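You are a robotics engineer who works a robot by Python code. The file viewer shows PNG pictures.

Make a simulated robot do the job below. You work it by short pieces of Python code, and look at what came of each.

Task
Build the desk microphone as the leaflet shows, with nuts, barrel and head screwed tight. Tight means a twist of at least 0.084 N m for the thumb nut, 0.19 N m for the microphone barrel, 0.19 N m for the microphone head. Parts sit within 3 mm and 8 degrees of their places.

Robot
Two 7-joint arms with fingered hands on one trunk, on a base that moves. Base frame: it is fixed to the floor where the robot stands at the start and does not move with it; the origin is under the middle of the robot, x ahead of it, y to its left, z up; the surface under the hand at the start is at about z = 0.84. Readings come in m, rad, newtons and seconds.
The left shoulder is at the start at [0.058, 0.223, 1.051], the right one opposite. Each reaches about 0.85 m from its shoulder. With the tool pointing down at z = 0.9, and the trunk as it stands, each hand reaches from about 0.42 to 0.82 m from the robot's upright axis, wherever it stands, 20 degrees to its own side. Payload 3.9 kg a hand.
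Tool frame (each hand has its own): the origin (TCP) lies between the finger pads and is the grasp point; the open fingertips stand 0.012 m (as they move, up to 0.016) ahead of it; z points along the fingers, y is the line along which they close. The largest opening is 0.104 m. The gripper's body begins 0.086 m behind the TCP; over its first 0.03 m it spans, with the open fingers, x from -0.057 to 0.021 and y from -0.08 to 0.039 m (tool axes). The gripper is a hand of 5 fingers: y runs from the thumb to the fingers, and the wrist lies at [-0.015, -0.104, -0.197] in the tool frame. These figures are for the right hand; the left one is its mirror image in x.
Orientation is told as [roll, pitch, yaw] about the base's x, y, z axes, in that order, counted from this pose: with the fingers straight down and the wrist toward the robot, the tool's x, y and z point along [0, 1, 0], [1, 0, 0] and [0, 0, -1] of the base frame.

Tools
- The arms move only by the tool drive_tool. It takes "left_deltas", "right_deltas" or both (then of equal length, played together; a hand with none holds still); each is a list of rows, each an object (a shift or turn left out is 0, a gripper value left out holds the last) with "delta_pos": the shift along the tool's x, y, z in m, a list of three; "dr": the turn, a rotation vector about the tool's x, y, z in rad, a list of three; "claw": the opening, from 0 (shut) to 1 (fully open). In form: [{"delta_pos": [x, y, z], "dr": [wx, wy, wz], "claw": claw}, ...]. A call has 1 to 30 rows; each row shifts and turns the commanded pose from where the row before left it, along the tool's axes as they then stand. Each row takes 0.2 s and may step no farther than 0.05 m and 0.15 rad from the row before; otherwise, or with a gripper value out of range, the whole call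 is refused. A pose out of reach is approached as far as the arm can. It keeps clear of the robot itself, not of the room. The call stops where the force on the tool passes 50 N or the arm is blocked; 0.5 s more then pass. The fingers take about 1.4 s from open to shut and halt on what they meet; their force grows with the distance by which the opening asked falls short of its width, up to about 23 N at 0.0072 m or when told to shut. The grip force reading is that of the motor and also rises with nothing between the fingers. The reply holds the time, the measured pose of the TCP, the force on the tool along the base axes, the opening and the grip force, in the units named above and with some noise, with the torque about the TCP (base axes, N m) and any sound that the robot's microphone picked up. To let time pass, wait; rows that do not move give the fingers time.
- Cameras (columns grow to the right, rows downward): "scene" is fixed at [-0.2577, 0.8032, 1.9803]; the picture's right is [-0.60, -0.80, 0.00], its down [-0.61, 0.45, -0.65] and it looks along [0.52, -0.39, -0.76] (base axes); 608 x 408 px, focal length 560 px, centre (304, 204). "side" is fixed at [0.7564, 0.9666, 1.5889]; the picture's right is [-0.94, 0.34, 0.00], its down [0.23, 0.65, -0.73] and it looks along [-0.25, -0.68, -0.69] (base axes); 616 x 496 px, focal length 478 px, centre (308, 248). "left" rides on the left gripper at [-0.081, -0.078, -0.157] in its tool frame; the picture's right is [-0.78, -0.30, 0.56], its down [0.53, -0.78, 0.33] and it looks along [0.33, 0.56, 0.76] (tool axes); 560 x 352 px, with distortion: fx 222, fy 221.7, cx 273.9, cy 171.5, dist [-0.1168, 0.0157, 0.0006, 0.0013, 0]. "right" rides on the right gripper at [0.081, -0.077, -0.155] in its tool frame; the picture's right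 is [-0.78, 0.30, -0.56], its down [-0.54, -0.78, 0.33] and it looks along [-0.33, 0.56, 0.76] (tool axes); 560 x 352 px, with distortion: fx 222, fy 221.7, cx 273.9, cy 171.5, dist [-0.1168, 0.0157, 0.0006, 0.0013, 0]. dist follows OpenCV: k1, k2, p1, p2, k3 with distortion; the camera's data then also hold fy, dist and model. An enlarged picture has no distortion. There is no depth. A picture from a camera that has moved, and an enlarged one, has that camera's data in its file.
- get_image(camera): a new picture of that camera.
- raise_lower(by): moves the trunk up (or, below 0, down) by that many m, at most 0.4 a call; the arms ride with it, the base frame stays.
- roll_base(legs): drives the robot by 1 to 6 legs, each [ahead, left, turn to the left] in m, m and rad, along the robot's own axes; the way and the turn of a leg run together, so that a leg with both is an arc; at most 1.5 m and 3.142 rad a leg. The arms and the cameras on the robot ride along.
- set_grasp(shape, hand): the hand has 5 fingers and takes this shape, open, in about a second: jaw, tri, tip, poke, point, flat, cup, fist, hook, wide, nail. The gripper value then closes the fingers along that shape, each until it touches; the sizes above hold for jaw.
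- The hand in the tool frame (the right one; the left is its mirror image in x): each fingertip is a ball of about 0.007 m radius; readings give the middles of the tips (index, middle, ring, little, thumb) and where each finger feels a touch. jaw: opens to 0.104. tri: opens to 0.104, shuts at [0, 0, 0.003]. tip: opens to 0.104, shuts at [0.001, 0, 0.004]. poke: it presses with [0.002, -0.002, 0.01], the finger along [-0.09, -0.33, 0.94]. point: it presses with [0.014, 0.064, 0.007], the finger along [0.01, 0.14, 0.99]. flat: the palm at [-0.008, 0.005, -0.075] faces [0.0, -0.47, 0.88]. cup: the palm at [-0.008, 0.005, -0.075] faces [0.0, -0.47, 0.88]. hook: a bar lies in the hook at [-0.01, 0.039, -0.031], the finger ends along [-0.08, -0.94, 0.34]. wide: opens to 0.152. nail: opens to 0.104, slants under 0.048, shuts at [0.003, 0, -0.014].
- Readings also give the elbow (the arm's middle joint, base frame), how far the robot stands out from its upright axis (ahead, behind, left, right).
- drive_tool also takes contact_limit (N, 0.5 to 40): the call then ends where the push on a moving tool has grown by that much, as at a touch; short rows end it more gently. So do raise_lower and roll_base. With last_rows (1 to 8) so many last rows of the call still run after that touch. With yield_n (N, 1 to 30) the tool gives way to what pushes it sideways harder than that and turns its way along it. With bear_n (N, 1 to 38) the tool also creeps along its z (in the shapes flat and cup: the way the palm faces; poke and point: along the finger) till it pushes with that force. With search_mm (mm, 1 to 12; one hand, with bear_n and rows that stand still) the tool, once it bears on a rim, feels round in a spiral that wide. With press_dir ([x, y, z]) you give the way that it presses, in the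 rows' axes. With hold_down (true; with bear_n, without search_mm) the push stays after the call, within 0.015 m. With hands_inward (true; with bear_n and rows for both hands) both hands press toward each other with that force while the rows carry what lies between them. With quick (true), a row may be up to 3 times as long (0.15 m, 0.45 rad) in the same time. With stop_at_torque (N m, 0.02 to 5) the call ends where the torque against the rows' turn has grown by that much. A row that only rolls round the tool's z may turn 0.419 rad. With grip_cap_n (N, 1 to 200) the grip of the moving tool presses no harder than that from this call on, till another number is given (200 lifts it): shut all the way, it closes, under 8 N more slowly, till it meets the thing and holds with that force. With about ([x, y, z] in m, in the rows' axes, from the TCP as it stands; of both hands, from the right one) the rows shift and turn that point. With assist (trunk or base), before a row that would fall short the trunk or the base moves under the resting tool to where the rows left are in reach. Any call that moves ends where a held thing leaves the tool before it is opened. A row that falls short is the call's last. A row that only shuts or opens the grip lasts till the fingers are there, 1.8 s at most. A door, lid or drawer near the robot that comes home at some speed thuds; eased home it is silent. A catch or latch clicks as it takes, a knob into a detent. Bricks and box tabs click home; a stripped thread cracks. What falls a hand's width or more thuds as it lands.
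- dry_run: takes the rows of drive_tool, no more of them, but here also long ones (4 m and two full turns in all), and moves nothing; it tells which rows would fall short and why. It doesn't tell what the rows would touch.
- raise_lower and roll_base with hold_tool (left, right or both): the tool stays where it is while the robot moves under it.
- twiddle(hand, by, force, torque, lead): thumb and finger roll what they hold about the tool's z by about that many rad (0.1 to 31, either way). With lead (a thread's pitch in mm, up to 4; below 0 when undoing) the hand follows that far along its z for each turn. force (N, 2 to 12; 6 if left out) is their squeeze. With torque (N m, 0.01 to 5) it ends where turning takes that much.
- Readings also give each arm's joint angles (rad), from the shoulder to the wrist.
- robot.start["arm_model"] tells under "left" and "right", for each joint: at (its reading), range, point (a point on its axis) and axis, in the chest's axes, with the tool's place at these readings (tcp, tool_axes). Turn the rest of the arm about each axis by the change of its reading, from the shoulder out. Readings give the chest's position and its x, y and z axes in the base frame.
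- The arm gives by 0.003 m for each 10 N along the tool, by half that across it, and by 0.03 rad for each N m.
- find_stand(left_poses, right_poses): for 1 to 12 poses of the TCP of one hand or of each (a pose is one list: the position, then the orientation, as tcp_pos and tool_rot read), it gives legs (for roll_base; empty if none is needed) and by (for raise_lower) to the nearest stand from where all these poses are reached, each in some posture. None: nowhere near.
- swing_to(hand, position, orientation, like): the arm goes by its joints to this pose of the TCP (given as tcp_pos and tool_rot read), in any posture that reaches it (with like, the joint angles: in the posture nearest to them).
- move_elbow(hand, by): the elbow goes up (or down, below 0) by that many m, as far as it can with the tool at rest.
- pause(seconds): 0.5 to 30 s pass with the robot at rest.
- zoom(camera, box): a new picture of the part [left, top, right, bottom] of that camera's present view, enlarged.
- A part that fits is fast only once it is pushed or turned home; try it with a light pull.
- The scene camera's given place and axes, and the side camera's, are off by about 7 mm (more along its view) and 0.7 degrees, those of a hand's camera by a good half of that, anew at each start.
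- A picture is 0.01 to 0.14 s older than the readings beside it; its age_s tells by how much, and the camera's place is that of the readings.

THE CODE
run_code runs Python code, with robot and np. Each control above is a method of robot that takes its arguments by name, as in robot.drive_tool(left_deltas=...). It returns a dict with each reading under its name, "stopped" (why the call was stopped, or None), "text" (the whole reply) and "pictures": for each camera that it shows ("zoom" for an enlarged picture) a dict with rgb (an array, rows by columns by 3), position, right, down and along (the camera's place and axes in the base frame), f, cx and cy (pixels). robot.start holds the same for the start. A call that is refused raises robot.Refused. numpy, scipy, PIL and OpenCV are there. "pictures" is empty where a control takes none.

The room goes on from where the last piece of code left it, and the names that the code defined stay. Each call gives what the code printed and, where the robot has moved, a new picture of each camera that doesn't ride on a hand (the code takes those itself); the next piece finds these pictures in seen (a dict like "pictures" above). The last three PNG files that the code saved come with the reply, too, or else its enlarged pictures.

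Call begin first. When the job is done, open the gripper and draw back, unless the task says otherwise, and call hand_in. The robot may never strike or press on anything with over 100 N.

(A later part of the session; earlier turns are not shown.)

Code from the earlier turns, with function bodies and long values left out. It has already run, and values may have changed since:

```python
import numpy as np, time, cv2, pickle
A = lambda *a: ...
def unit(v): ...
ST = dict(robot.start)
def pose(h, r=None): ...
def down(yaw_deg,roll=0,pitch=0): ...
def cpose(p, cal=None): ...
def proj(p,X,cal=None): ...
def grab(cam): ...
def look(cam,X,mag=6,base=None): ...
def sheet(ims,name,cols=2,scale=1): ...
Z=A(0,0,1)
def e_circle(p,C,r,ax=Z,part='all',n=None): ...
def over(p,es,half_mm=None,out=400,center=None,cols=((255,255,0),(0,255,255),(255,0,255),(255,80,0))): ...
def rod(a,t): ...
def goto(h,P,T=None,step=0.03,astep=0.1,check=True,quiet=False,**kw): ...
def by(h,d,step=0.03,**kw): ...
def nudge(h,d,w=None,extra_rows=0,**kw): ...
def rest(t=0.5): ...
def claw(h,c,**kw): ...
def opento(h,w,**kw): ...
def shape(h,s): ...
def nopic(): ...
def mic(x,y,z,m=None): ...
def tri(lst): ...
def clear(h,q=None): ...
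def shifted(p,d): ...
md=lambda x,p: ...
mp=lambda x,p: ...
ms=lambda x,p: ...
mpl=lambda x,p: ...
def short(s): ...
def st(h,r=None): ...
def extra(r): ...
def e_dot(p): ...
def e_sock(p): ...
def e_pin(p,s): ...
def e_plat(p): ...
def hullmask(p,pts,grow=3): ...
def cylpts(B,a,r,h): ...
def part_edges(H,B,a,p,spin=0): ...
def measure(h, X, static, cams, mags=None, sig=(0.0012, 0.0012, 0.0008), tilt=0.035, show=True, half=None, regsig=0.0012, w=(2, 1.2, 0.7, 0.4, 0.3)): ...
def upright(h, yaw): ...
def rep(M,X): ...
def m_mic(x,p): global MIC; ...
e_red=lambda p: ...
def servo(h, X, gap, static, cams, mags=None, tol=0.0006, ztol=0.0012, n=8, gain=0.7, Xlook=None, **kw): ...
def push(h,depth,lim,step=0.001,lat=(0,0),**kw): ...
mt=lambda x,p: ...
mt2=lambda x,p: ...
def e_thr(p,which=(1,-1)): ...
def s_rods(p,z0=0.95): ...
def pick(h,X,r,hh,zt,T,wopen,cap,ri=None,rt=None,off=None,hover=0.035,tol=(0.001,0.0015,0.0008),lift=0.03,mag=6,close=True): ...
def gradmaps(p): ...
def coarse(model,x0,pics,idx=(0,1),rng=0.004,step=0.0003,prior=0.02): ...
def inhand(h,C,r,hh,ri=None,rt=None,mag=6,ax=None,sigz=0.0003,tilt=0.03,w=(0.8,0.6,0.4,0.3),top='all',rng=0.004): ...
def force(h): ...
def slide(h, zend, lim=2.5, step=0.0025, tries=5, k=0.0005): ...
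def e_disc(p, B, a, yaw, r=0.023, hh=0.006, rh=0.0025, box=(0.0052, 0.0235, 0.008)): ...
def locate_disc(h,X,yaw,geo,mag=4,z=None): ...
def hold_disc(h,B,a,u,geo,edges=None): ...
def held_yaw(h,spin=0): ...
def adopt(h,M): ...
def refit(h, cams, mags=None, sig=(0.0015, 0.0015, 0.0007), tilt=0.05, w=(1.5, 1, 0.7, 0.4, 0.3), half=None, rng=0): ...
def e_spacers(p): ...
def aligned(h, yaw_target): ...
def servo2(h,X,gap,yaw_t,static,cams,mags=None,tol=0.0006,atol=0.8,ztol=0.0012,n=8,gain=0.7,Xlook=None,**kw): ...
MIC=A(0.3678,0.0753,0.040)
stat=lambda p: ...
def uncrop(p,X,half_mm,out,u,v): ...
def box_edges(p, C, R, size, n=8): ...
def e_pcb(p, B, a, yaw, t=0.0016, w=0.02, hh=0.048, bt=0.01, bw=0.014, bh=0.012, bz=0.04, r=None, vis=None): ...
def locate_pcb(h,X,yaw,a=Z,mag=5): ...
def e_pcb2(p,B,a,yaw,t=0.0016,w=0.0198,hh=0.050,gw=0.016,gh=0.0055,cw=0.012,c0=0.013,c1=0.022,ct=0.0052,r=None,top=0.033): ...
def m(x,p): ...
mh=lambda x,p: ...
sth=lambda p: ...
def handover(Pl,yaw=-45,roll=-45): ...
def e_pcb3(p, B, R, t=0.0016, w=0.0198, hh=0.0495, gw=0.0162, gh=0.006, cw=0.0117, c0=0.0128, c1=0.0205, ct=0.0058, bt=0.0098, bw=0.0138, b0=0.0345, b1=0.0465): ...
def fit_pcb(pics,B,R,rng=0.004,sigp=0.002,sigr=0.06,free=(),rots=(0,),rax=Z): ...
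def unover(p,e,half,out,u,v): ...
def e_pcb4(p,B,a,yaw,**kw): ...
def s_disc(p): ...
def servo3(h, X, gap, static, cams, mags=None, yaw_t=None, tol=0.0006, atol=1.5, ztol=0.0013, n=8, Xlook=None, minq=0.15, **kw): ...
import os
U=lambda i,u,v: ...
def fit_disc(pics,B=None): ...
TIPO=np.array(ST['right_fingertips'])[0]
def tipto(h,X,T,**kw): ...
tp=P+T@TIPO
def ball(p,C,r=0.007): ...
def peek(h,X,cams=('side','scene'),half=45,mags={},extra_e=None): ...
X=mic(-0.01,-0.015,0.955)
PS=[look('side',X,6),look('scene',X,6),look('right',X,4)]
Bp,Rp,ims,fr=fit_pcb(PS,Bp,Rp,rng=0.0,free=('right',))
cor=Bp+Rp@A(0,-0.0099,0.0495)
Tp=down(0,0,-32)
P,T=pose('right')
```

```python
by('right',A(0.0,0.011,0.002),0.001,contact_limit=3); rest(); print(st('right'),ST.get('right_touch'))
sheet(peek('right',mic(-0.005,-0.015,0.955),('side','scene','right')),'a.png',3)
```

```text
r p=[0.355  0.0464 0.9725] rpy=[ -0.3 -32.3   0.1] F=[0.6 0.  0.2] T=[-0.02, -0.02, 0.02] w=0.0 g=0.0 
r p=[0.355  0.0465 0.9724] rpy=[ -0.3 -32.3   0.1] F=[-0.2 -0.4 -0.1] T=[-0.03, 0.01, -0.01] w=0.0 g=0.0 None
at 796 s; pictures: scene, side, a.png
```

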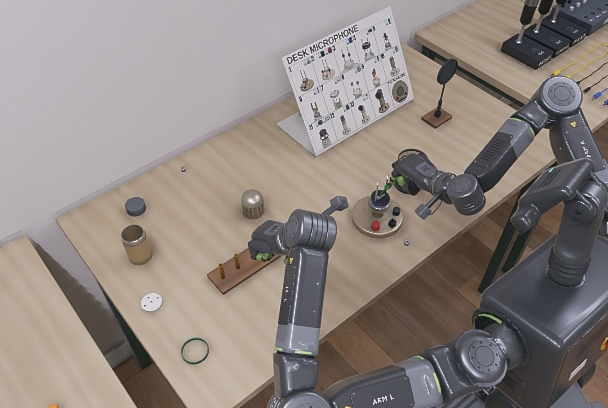

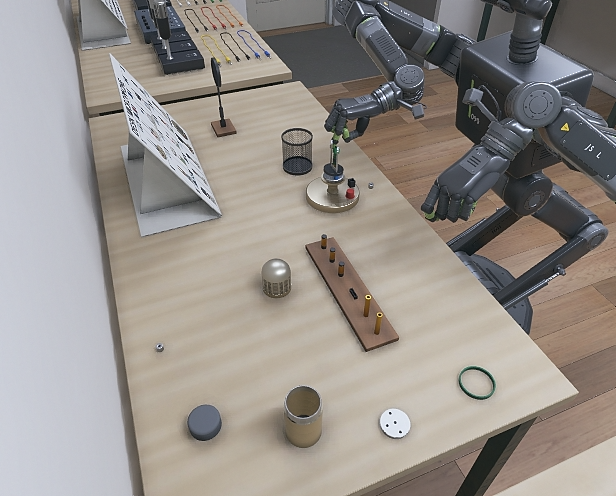

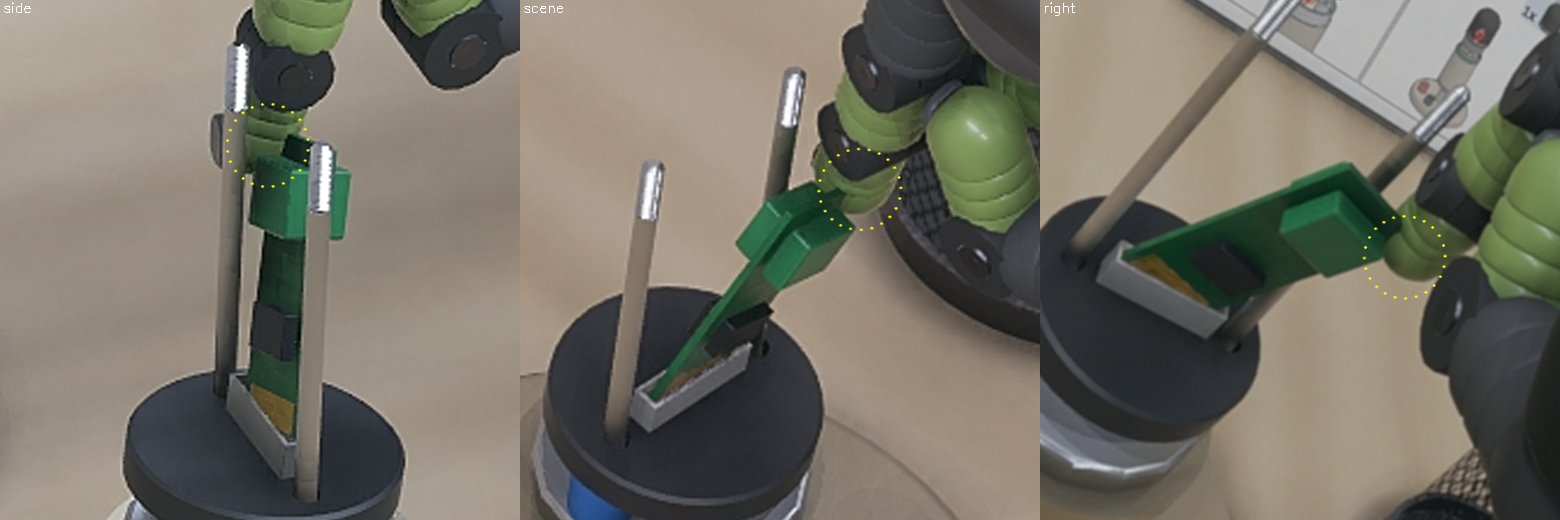

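```python
by('right',A(0.0,0.006,0.0012),0.001,contact_limit=2.5); rest(); print(st('right'),ST.get('right_touch'))
sheet(peek('right',mic(-0.005,-0.015,0.955),('side','scene','right')),'a.png',3)
```

```text
r p=[0.3567 0.0514 0.9738] rpy=[ -0.3 -32.3   0.1] F=[ 0.4 -0.5  1. ] T=[0.04, 0.01, 0.0] w=0.0 g=0.0 
r p=[0.3568 0.0516 0.9737] rpy=[ -0.3 -32.3   0.1] F=[-0.1 -0.6  0.1] T=[0.0, 0.0, 0.01] w=0.0 g=0.0 None
at 799 s; pictures: scene, side, a.png
```

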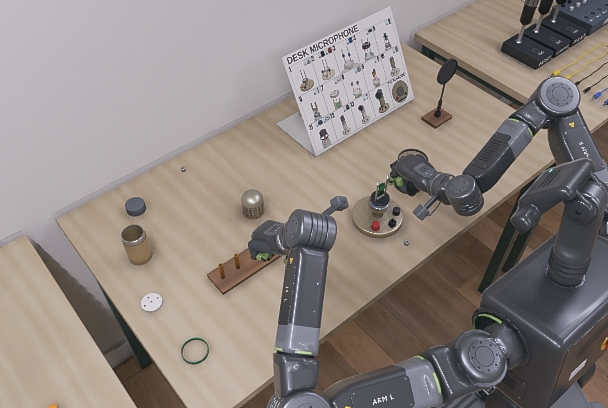

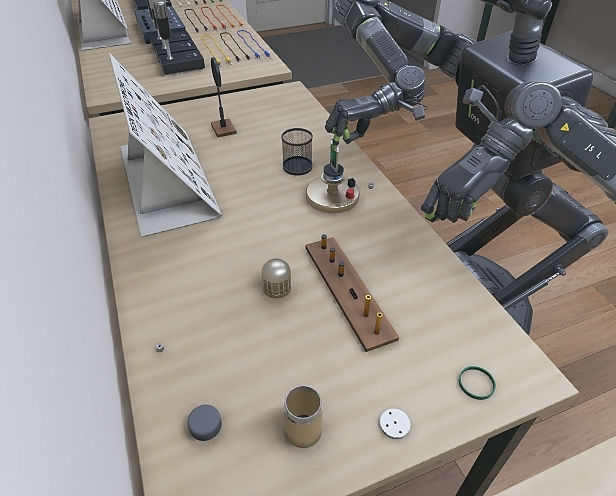

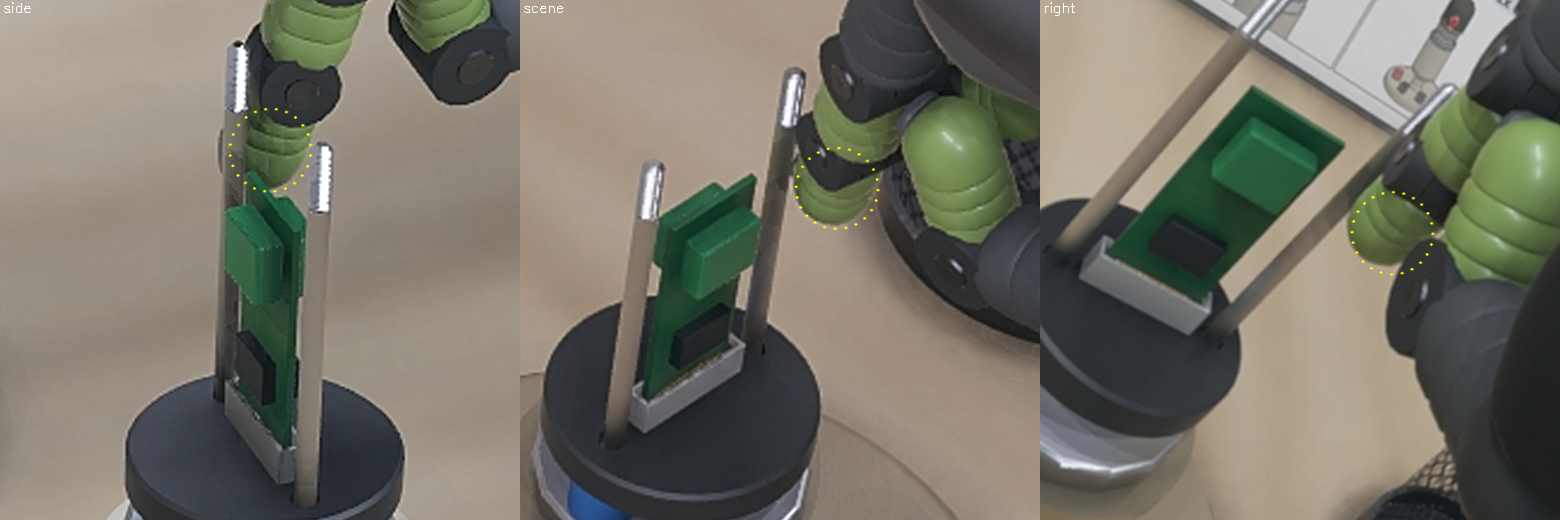

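```python
by('right',A(-0.012,-0.006,0.0),0.004,quiet=True); by('right',A(0,0,0.02),0.008,quiet=True); rest()
X=mic(0,0,0.952); PS=[look('side',X,6),look('scene',X,6),look('right',X,4)]
Bp,Rp,ims,fr=fit_pcb(PS,mic(0,0,0.928),rod(Z,MIC[2]),rng=0.002,free=('right',)); print(Bp-mic(0,0,0),np.degrees(Rp[:2,2]),fr)
ims+=fit_disc(PS[:2])
sheet(ims,'a.png',3)
```

```text
pcb q [0.52, 0.55, 0.59] free [-1.1  0.7  0.3]
[-0.0002  0.0001  0.9264] [ 1.1768 -0.5093] [-0.0011  0.0007  0.0003]
disc off [-0.3  0.4 -0.1] tilt/yaw [-0.5  0.7 -0.7] [0.51, 0.68]
at 803 s; pictures: scene, side, a.png
```

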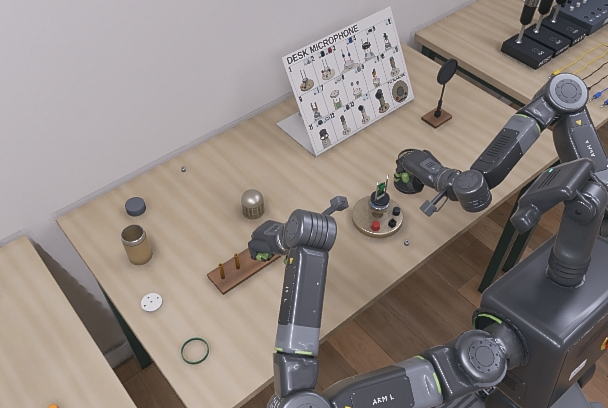

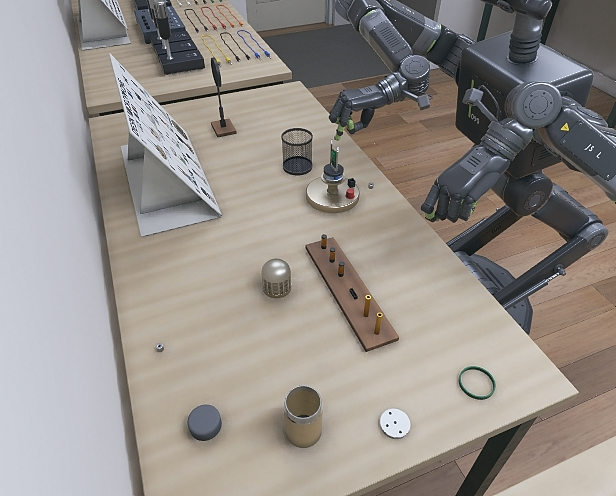

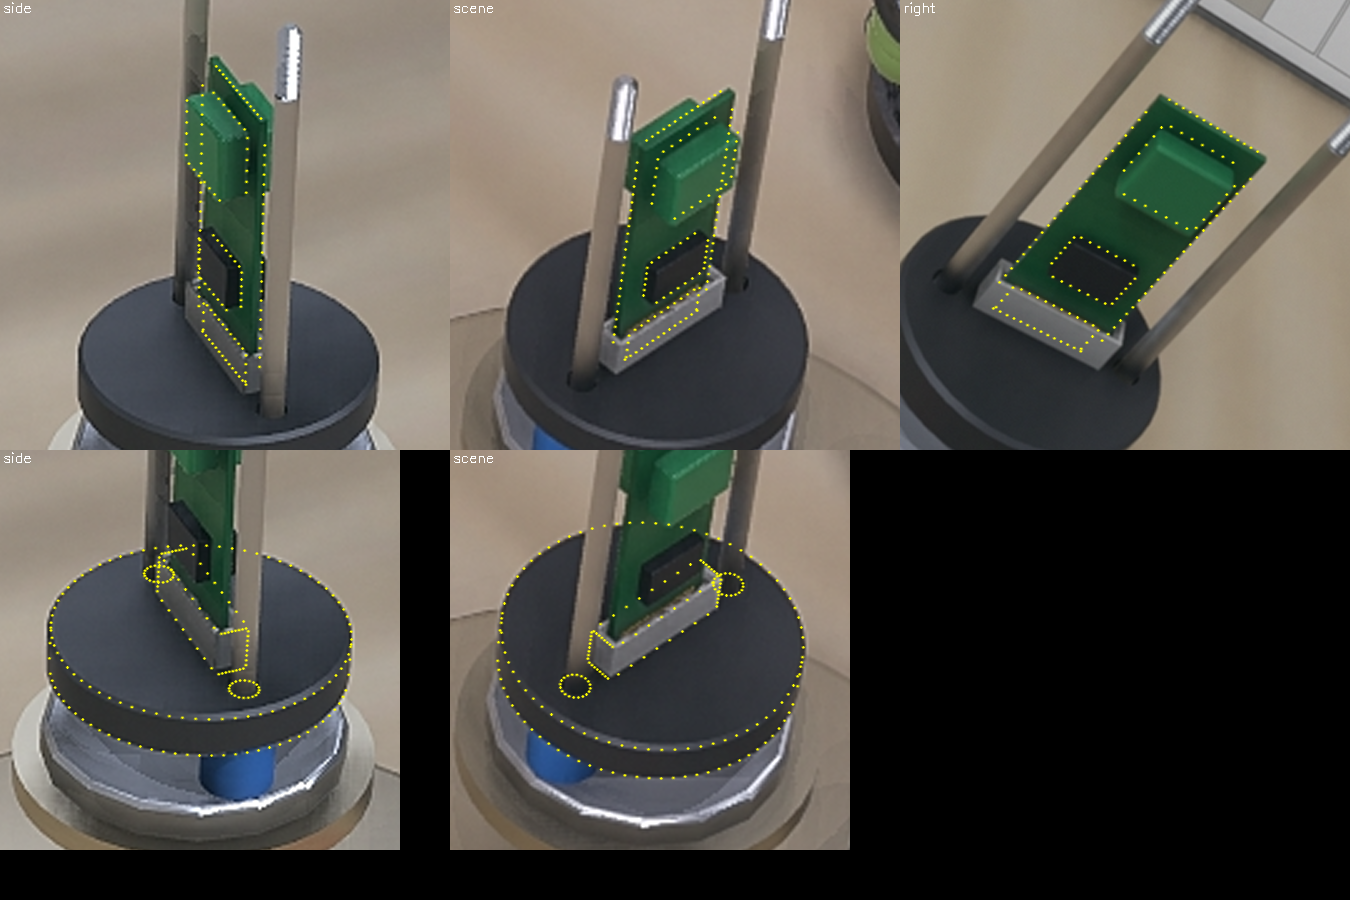

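```python
top=Bp+Rp[:,2]*0.0495; Tp=down(0,0,-22)
by('right',A(0,0,0.025),0.01,quiet=True)
tipto('right',A(top[0]-0.0005,top[1],1.015),Tp,step=0.01,quiet=True)
tipto('right',A(top[0]-0.0005,top[1],top[2]+0.010),Tp,step=0.004,contact_limit=2); rest(); P,T=pose('right'); print(P+T@TIPO,top)
sheet(peek('right',mic(0,0,0.975),('side','scene','right'),half=35),'a.png',3)
```

```text
r p=[0.3665 0.0722 0.989 ] rpy=[  0.  -21.8  -0.1] F=[-0.3  0.8  0.1] T=[-0.02, -0.04, -0.01] w=0.0 g=0.1 
[0.3687 0.0739 0.9868] [0.3686 0.075  0.9759]
at 808 s; pictures: scene, side, a.png
```

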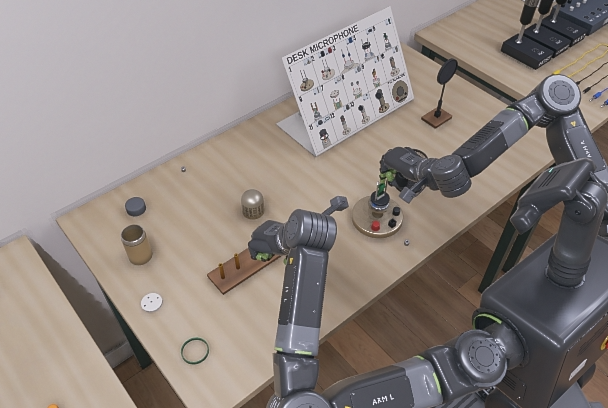

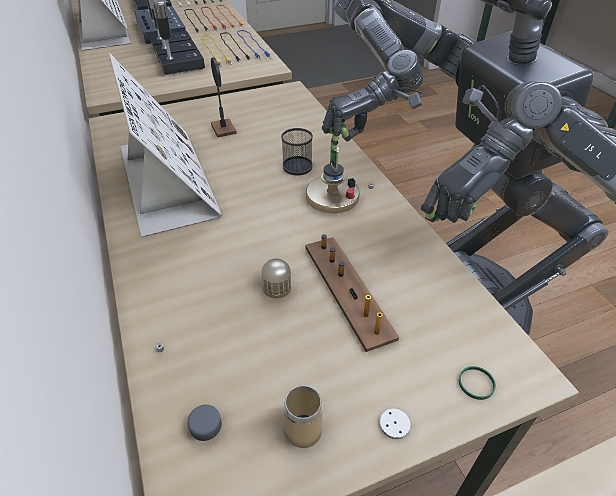

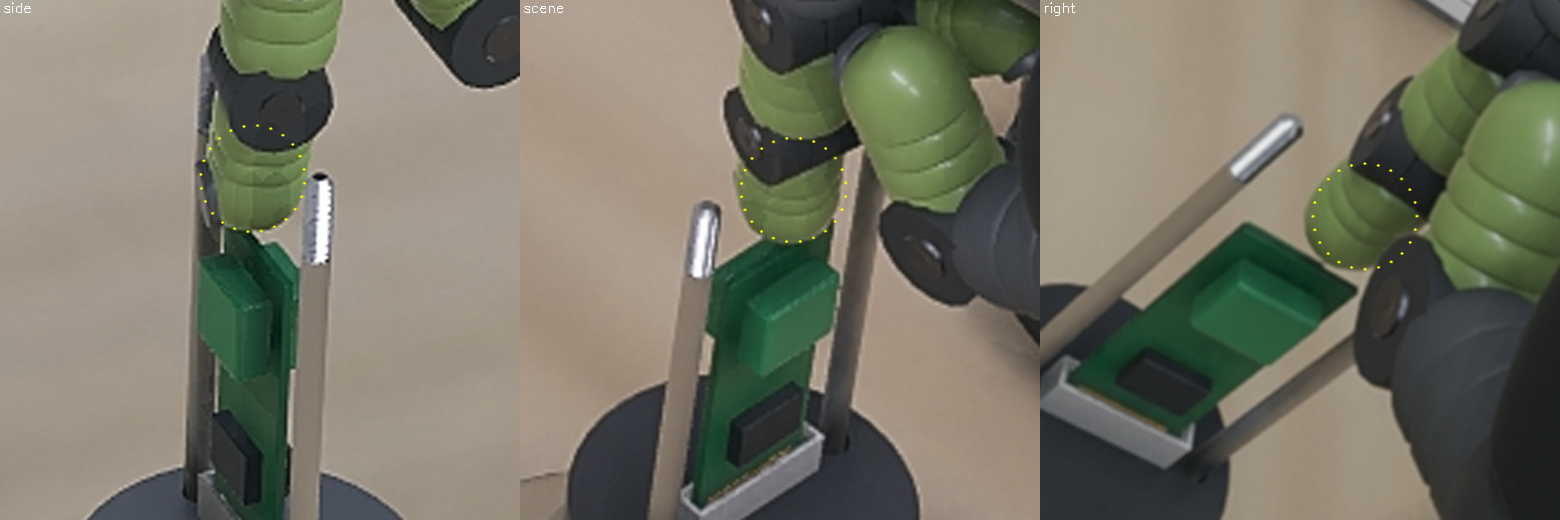

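```python
push('right',0.009,3,step=0.001); print(ST.get('right_touch'))
for k in range(3):
    F=force('right')
    if F[2]>8 or np.linalg.norm(F[:2])>3: break
    r=nudge('right',A(0,0,-0.0009),extra_rows=2); print(st('right'),extra(r))
ims=peek('right',mic(0,0,0.965),('side','scene'),half=45)
by('right',A(0,0,0.035),0.006,quiet=True); by('right',A(-0.03,-0.03,0.02),quiet=True); rest()
X=mic(0,0,0.952); PS=[look('side',X,6),look('scene',X,6)]
Bp,Rp,ims2,fr=fit_pcb(PS,mic(0,0,0.9265),rod(Z,MIC[2]),rng=0.001); print(Bp-mic(0,0,0),np.degrees(Rp[:2,2]),fr)
sheet(ims+ims2,'a.png',2)
```

```text
r p=[0.3656 0.072  0.9837] rpy=[  0.  -21.8  -0.1] F=[-0.   0.1  0. ] T=[-0.05, 0.05, 0.02] w=0.0 g=0.0 | stopped in row 8 (right hand): touch 
None
r p=[0.366  0.0722 0.9817] rpy=[  0.  -21.8  -0.1] F=[-0.  -0.2  0.1] T=[0.0, 0.01, 0.04] w=0.0 g=0.0 
r p=[0.3658 0.0723 0.9803] rpy=[ -0.1 -22.   -0.1] F=[-0.1 -0.1 -0.1] T=[-0.01, -0.03, -0.01] w=0.0 g=0.0 
r p=[0.3656 0.0725 0.9811] rpy=[ -0.1 -22.   -0.1] F=[ 0.3 -0.1  0.8] T=[-0.04, -0.02, -0.01] w=0.0 g=0.0 
 pcb q [0.62, 0.28] free []
[-0.0004 -0.0008  0.9267] [-0.5884 -1.7769] []
at 816 s; pictures: scene, side, a.png
```

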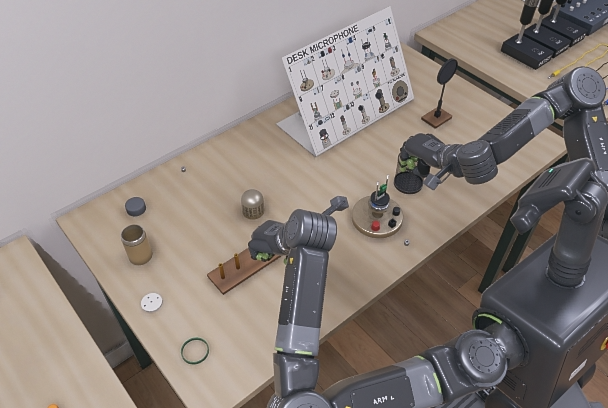

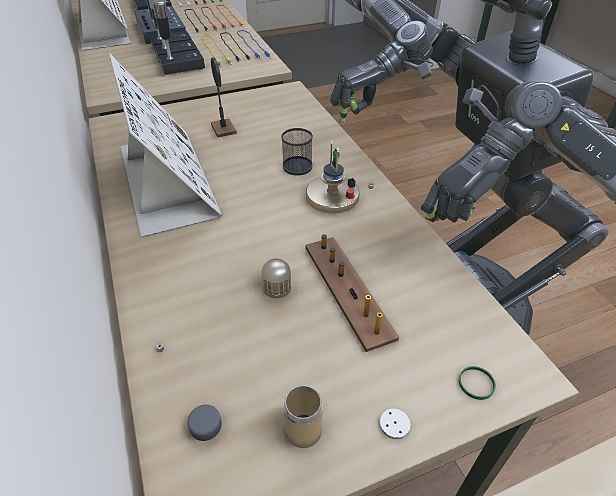

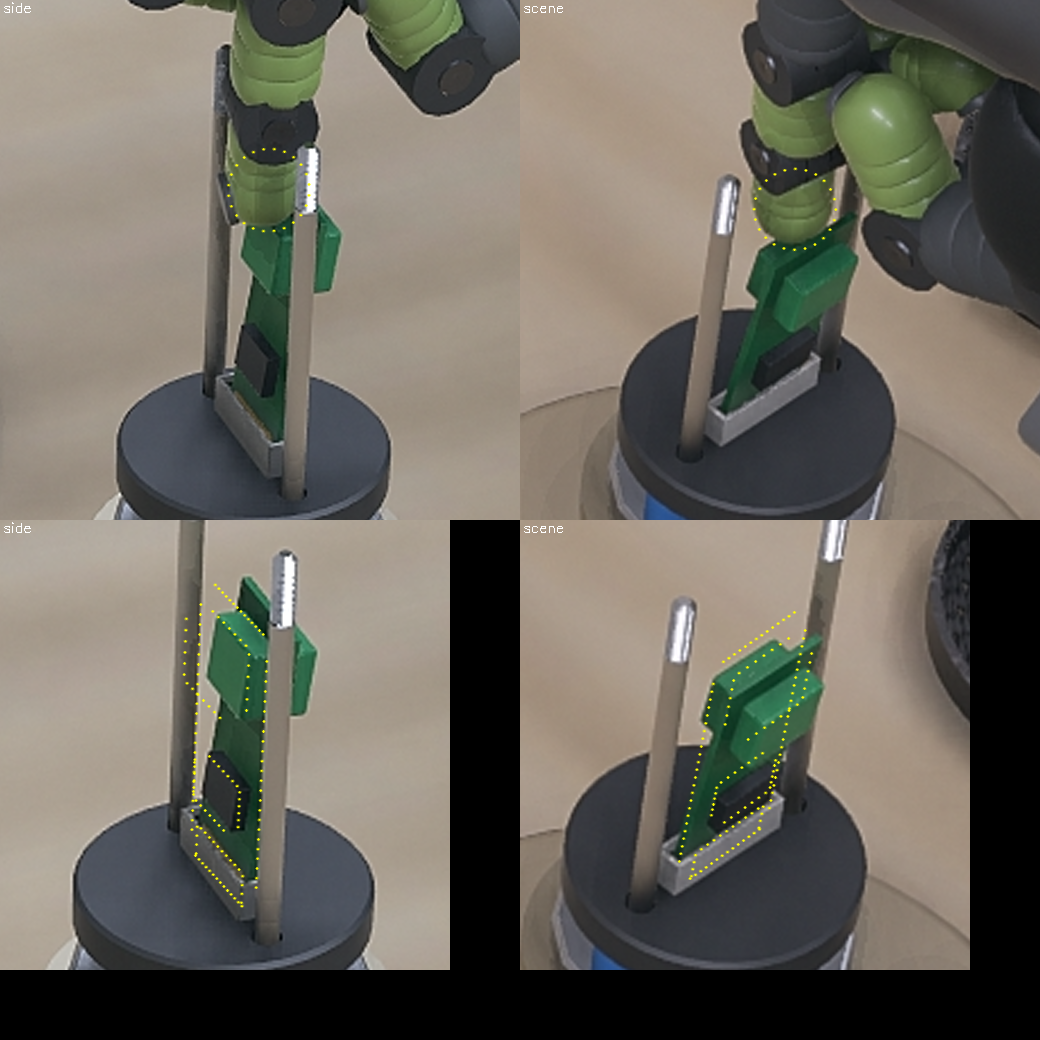

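```python
X=mic(0,0,0.952); PS=[look('side',X,6),look('scene',X,6),look('right',X,4)]
Bp,Rp,ims2,fr=fit_pcb(PS,mic(0,0,0.9265),rod(A(0,1,0),np.radians(-7))@rod(Z,MIC[2]),rng=0.001,free=('right',)); print(Bp-mic(0,0,0),np.degrees(Rp[:2,2]),fr)
ims2+=fit_disc(PS[:2])
sheet(ims2,'a.png',3)
print([f for f in sorted(os.listdir('.')) if f.endswith('.png') or f.endswith('.pkl')])
```

```text
pcb q [0.43, 0.53, 0.56] free [ 1.2  0.5 -0.7]
[ 0.0009 -0.0003  0.9255] [-8.8107  0.7422] [ 0.0012  0.0005 -0.0007]
disc off [-0.3  0.4 -0.1] tilt/yaw [-0.4  0.8 -0.8] [0.54, 0.65]
['a.png', 'b.png', 'c.png', 'left.png', 'right.png', 'z0.png', 'z1.png', 'z2.png']
at 816 s; pictures: a.png
```

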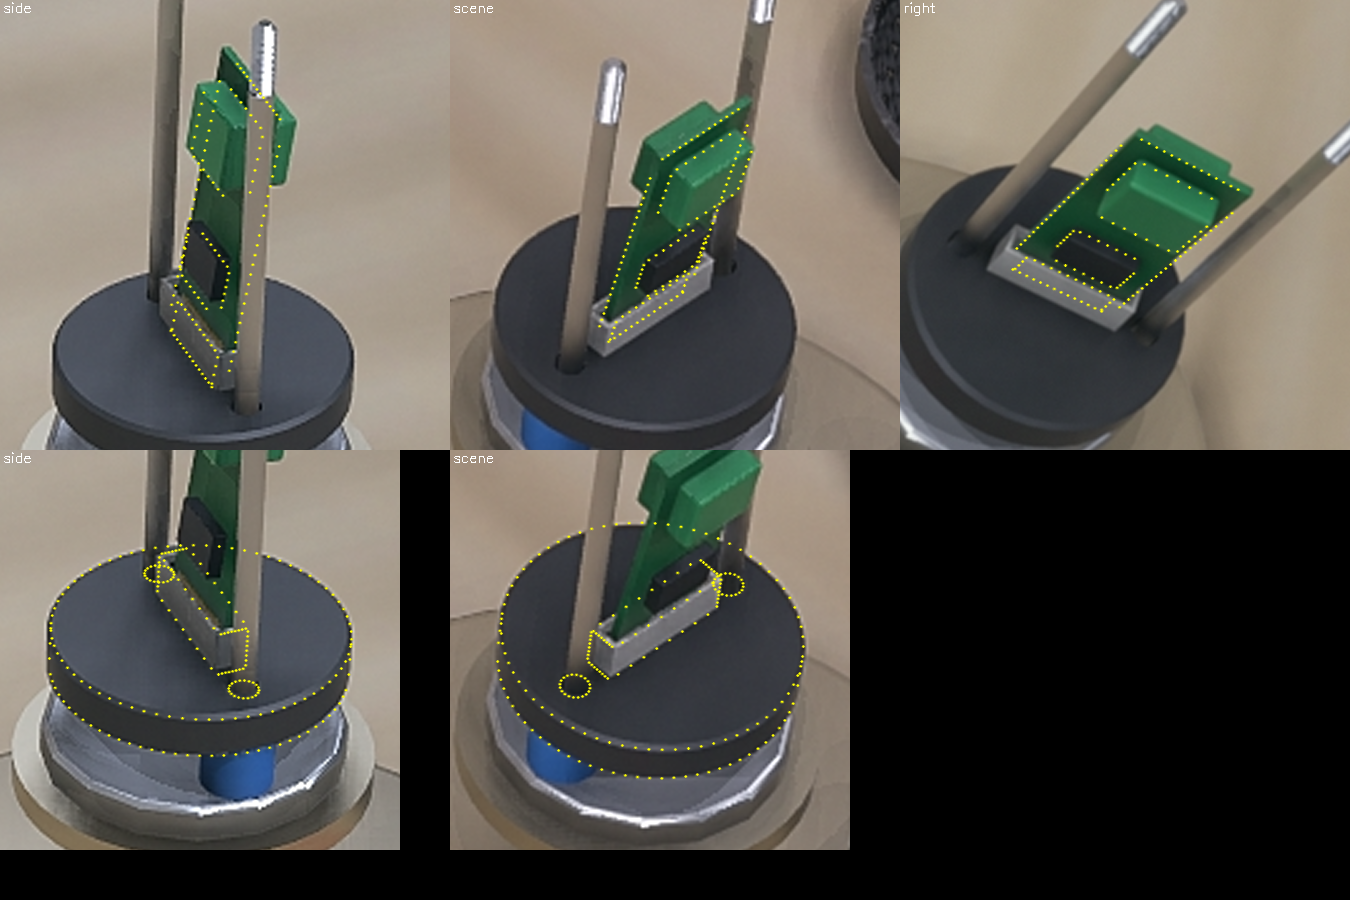

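```python
goto('right',A(0.45,-0.12,1.10),down(0,0,-45)); rest()
b=grab('right'); sheet([b],'a.png',1,2)
```

```text
r p=[ 0.4493 -0.1197  1.0979] rpy=[ -0.1 -44.7   0.2] F=[-0.5  1.5  0.1] T=[-0.03, 0.0, 0.01] w=0.0 g=0.0
at 820 s; pictures: scene, side, a.png
```

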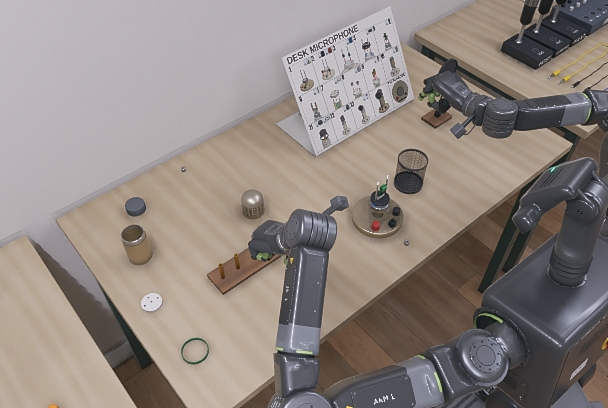

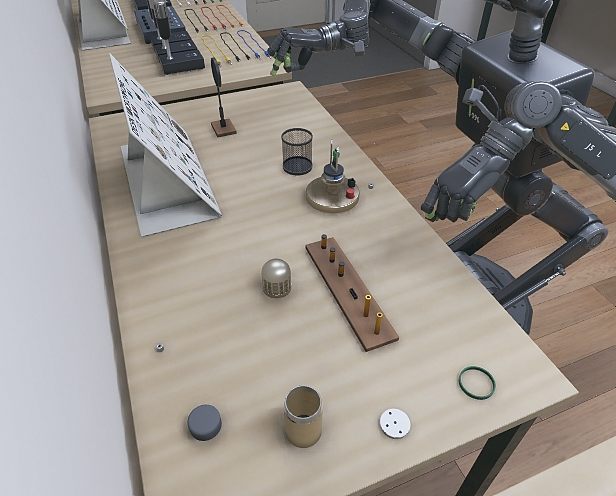

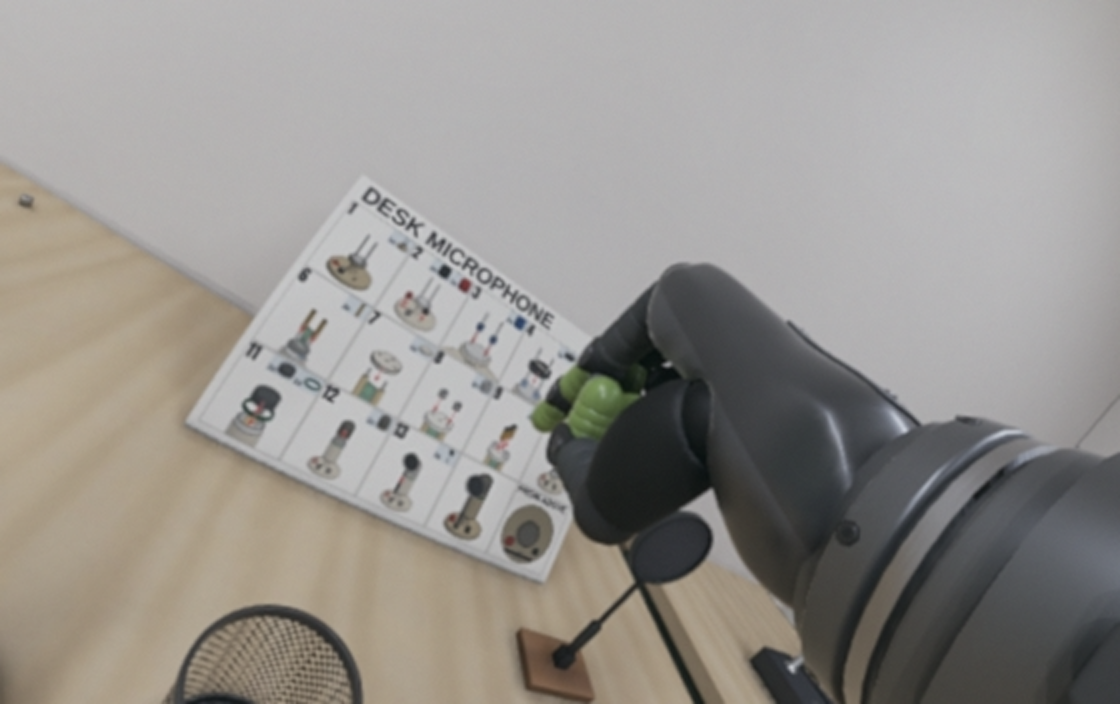

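```python
sc=grab('scene')
TL=tri([(sc,282,56),(b,181.5,88.5)]); BL=tri([(sc,316,154),(b,93,212)]); BR=tri([(sc,412,117),(b,272.5,291)]); print(TL,BL,BR)
LTL,LBL,LBR=TL[0],BL[0],BR[0]
goto('right',A(0.53,-0.24,1.13),down(-8,0,-30)); rest(); print(clear('right'))
def leafpanel(i,j,cam='right',out=420,b=None):
    ex=LBR-LBL; ey=LBL-LTL
    x0,x1=(j-0.03)/5,(j+1.08)/5; y0,y1=0.10+0.89*(i-0.03)/3,0.10+0.89*(i+1.03)/3
    C=LTL+ex*(x0+x1)/2+ey*(y0+y1)/2
    p=look(cam,C,5,b)
    gx,gy=np.meshgrid(np.linspace(x0,x1,out),np.linspace(y0,y1,out)); X=LTL+gx[...,None]*ex+gy[...,None]*ey
    uv=proj(p,X).astype(np.float32); return cv2.remap(p['rgb'],uv[...,0],uv[...,1],cv2.INTER_CUBIC)
b2=grab('right')
sheet([leafpanel(i,j,b=b2) for i,j in[(0,1),(0,4),(1,0),(1,1),(1,2),(1,3),(1,4),(2,0),(2,1),(2,2),(2,3),(2,4)]],'a.png',4)
```

```text
(array([0.8025, 0.0633, 1.1053]), array([2.7, 2.7])) (array([0.6506, 0.058 , 0.8475]), array([4., 4.])) (array([ 0.5502, -0.2431,  0.9262]), array([23., 23.]))
r p=[ 0.5302 -0.2395  1.1279] rpy=[  0.  -29.6  -8.1] F=[ 0.8 -0.6  0. ] T=[0.01, 0.02, 0.01] w=0.0 g=0.1 
pop 241mm
at 822 s; pictures: scene, side, a.png
```

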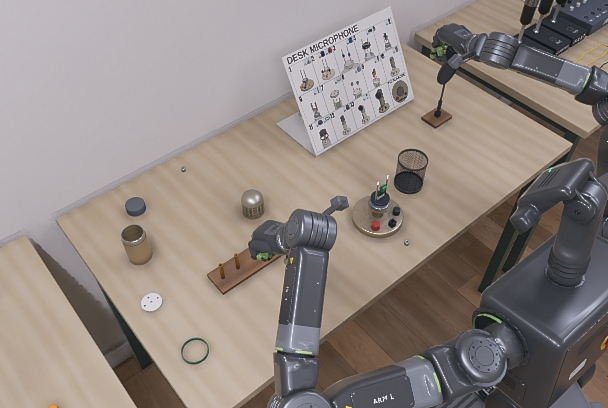

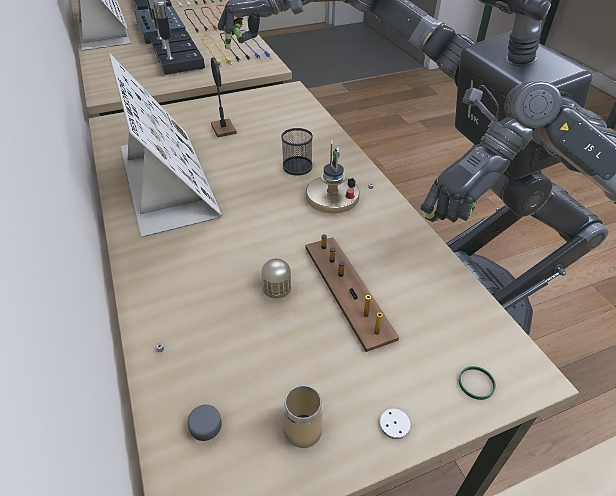

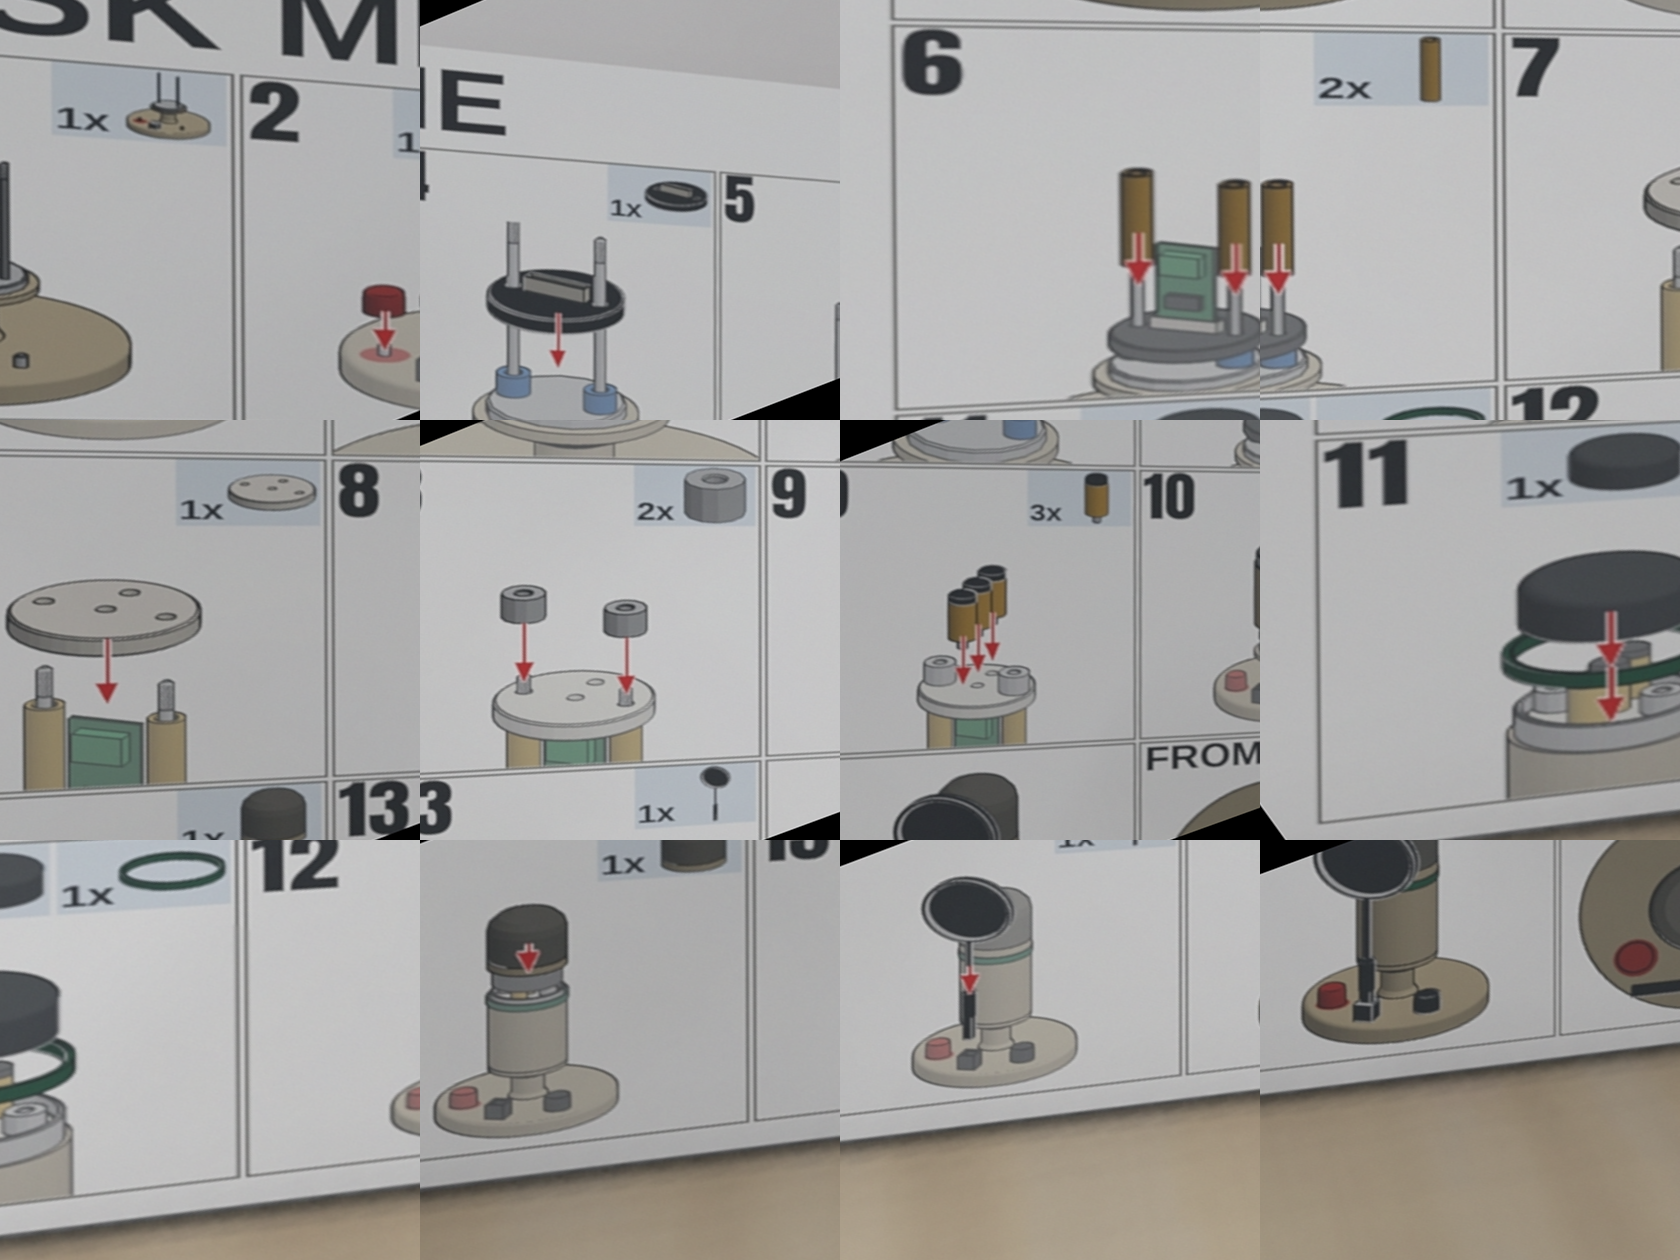

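```python
goto('right',A(0.36,0.0,1.08),down(2),quiet=True)
shape('right','tip'); claw('right',0,grip_cap_n=15); rest(); print(np.array(ST['right_fingertips']))
t=np.array(ST['right_fingertips']); NOT=(t[0]+t[4])/2
top=Bp+Rp[:,2]*0.0495; print(top)
Tn_=down(2)
goto('right',A(top[0]+0.0003,0.0753,1.02)-Tn_@NOT,Tn_,step=0.015,quiet=True)
goto('right',A(top[0]+0.0003,0.0753,top[2]+0.0095)-Tn_@NOT,Tn_,step=0.004,contact_limit=2); rest()
P,T=pose('right'); print(P+T@NOT)
sheet(peek('right',mic(0,0,0.975),('side','scene','right'),half=35),'a.png',3)
```

```text
[[ 0.0019  0.0023  0.004 ]
 [-0.009  -0.0039 -0.0527]
 [-0.0251 -0.0071 -0.0608]
 [-0.0362 -0.0078 -0.0658]
 [-0.0017 -0.0062  0.003 ]]
[0.3611 0.0757 0.9744]
r p=[0.3637 0.074  0.9875] rpy=[ 0.1 -0.2  1.9] F=[0.  0.  0.5] T=[0.01, 0.03, -0.01] w=0.0 g=14.8 
[0.3619 0.0739 0.984 ]
at 836 s; pictures: scene, side, a.png
```

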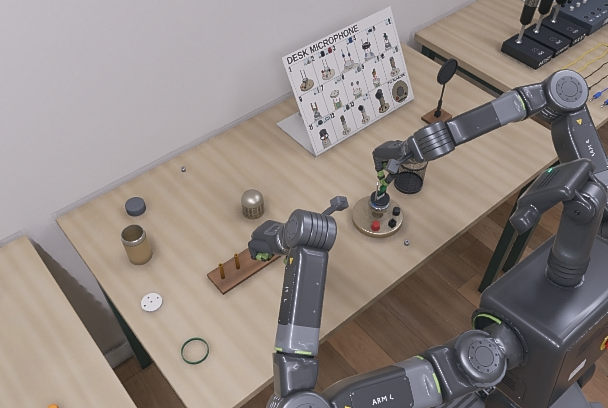

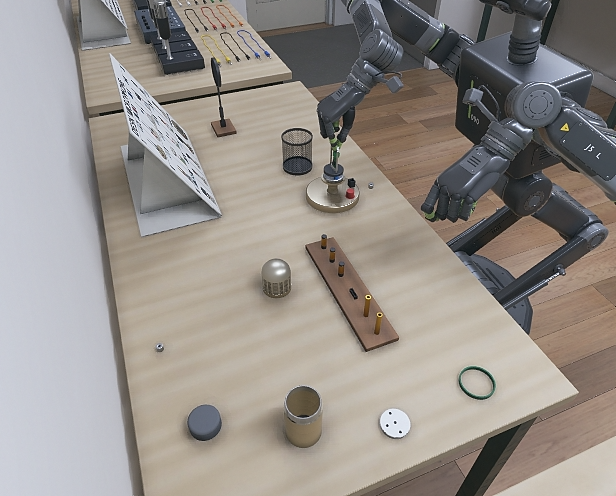

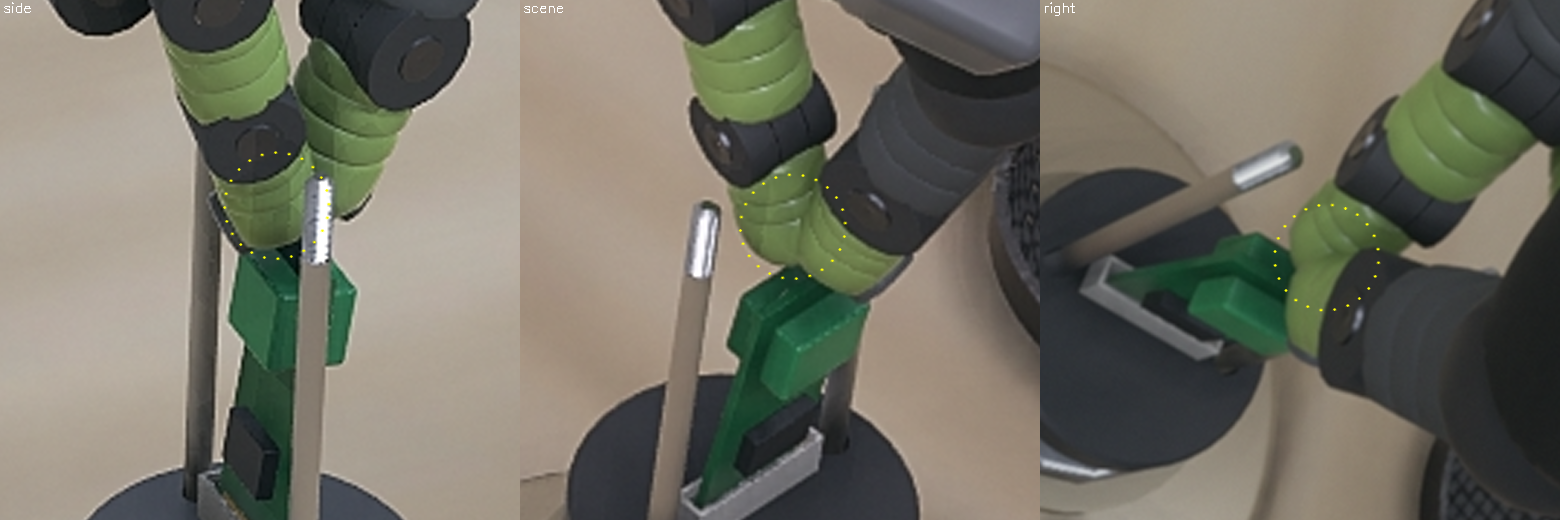

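```python
by('right',A(0,0,0.004),0.004,quiet=True)
opento('right',0.008); opento('right',0.001,grip_cap_n=15); rest(); t=np.array(ST['right_fingertips']); print(t[[0,4]],st('right'))
NOT=(t[0]+t[4])/2
goto('right',A(top[0]+0.0003,0.0753,top[2]+0.009)-Tn_@NOT,Tn_,step=0.002,contact_limit=2); rest()
P,T=pose('right'); print(P+T@NOT)
sheet(peek('right',mic(0,0,0.975),('side','scene','right'),half=35),'a.png',3)
```

```text
[[ 0.0019  0.0029  0.0038]
 [-0.0001 -0.0077  0.0039]] r p=[0.3645 0.0742 0.9905] rpy=[ 0.1 -0.2  1.9] F=[ 0.1  0.2 -0.3] T=[-0.02, 0.0, -0.03] w=0.0002 g=14.9
r p=[0.3656 0.0758 0.9866] rpy=[ 0.1 -0.2  1.9] F=[-0.1 -0.5 -0.2] T=[-0.02, 0.02, -0.01] w=0.0002 g=15.0 
[0.3631 0.0766 0.9827]
at 841 s; pictures: scene, side, a.png
```

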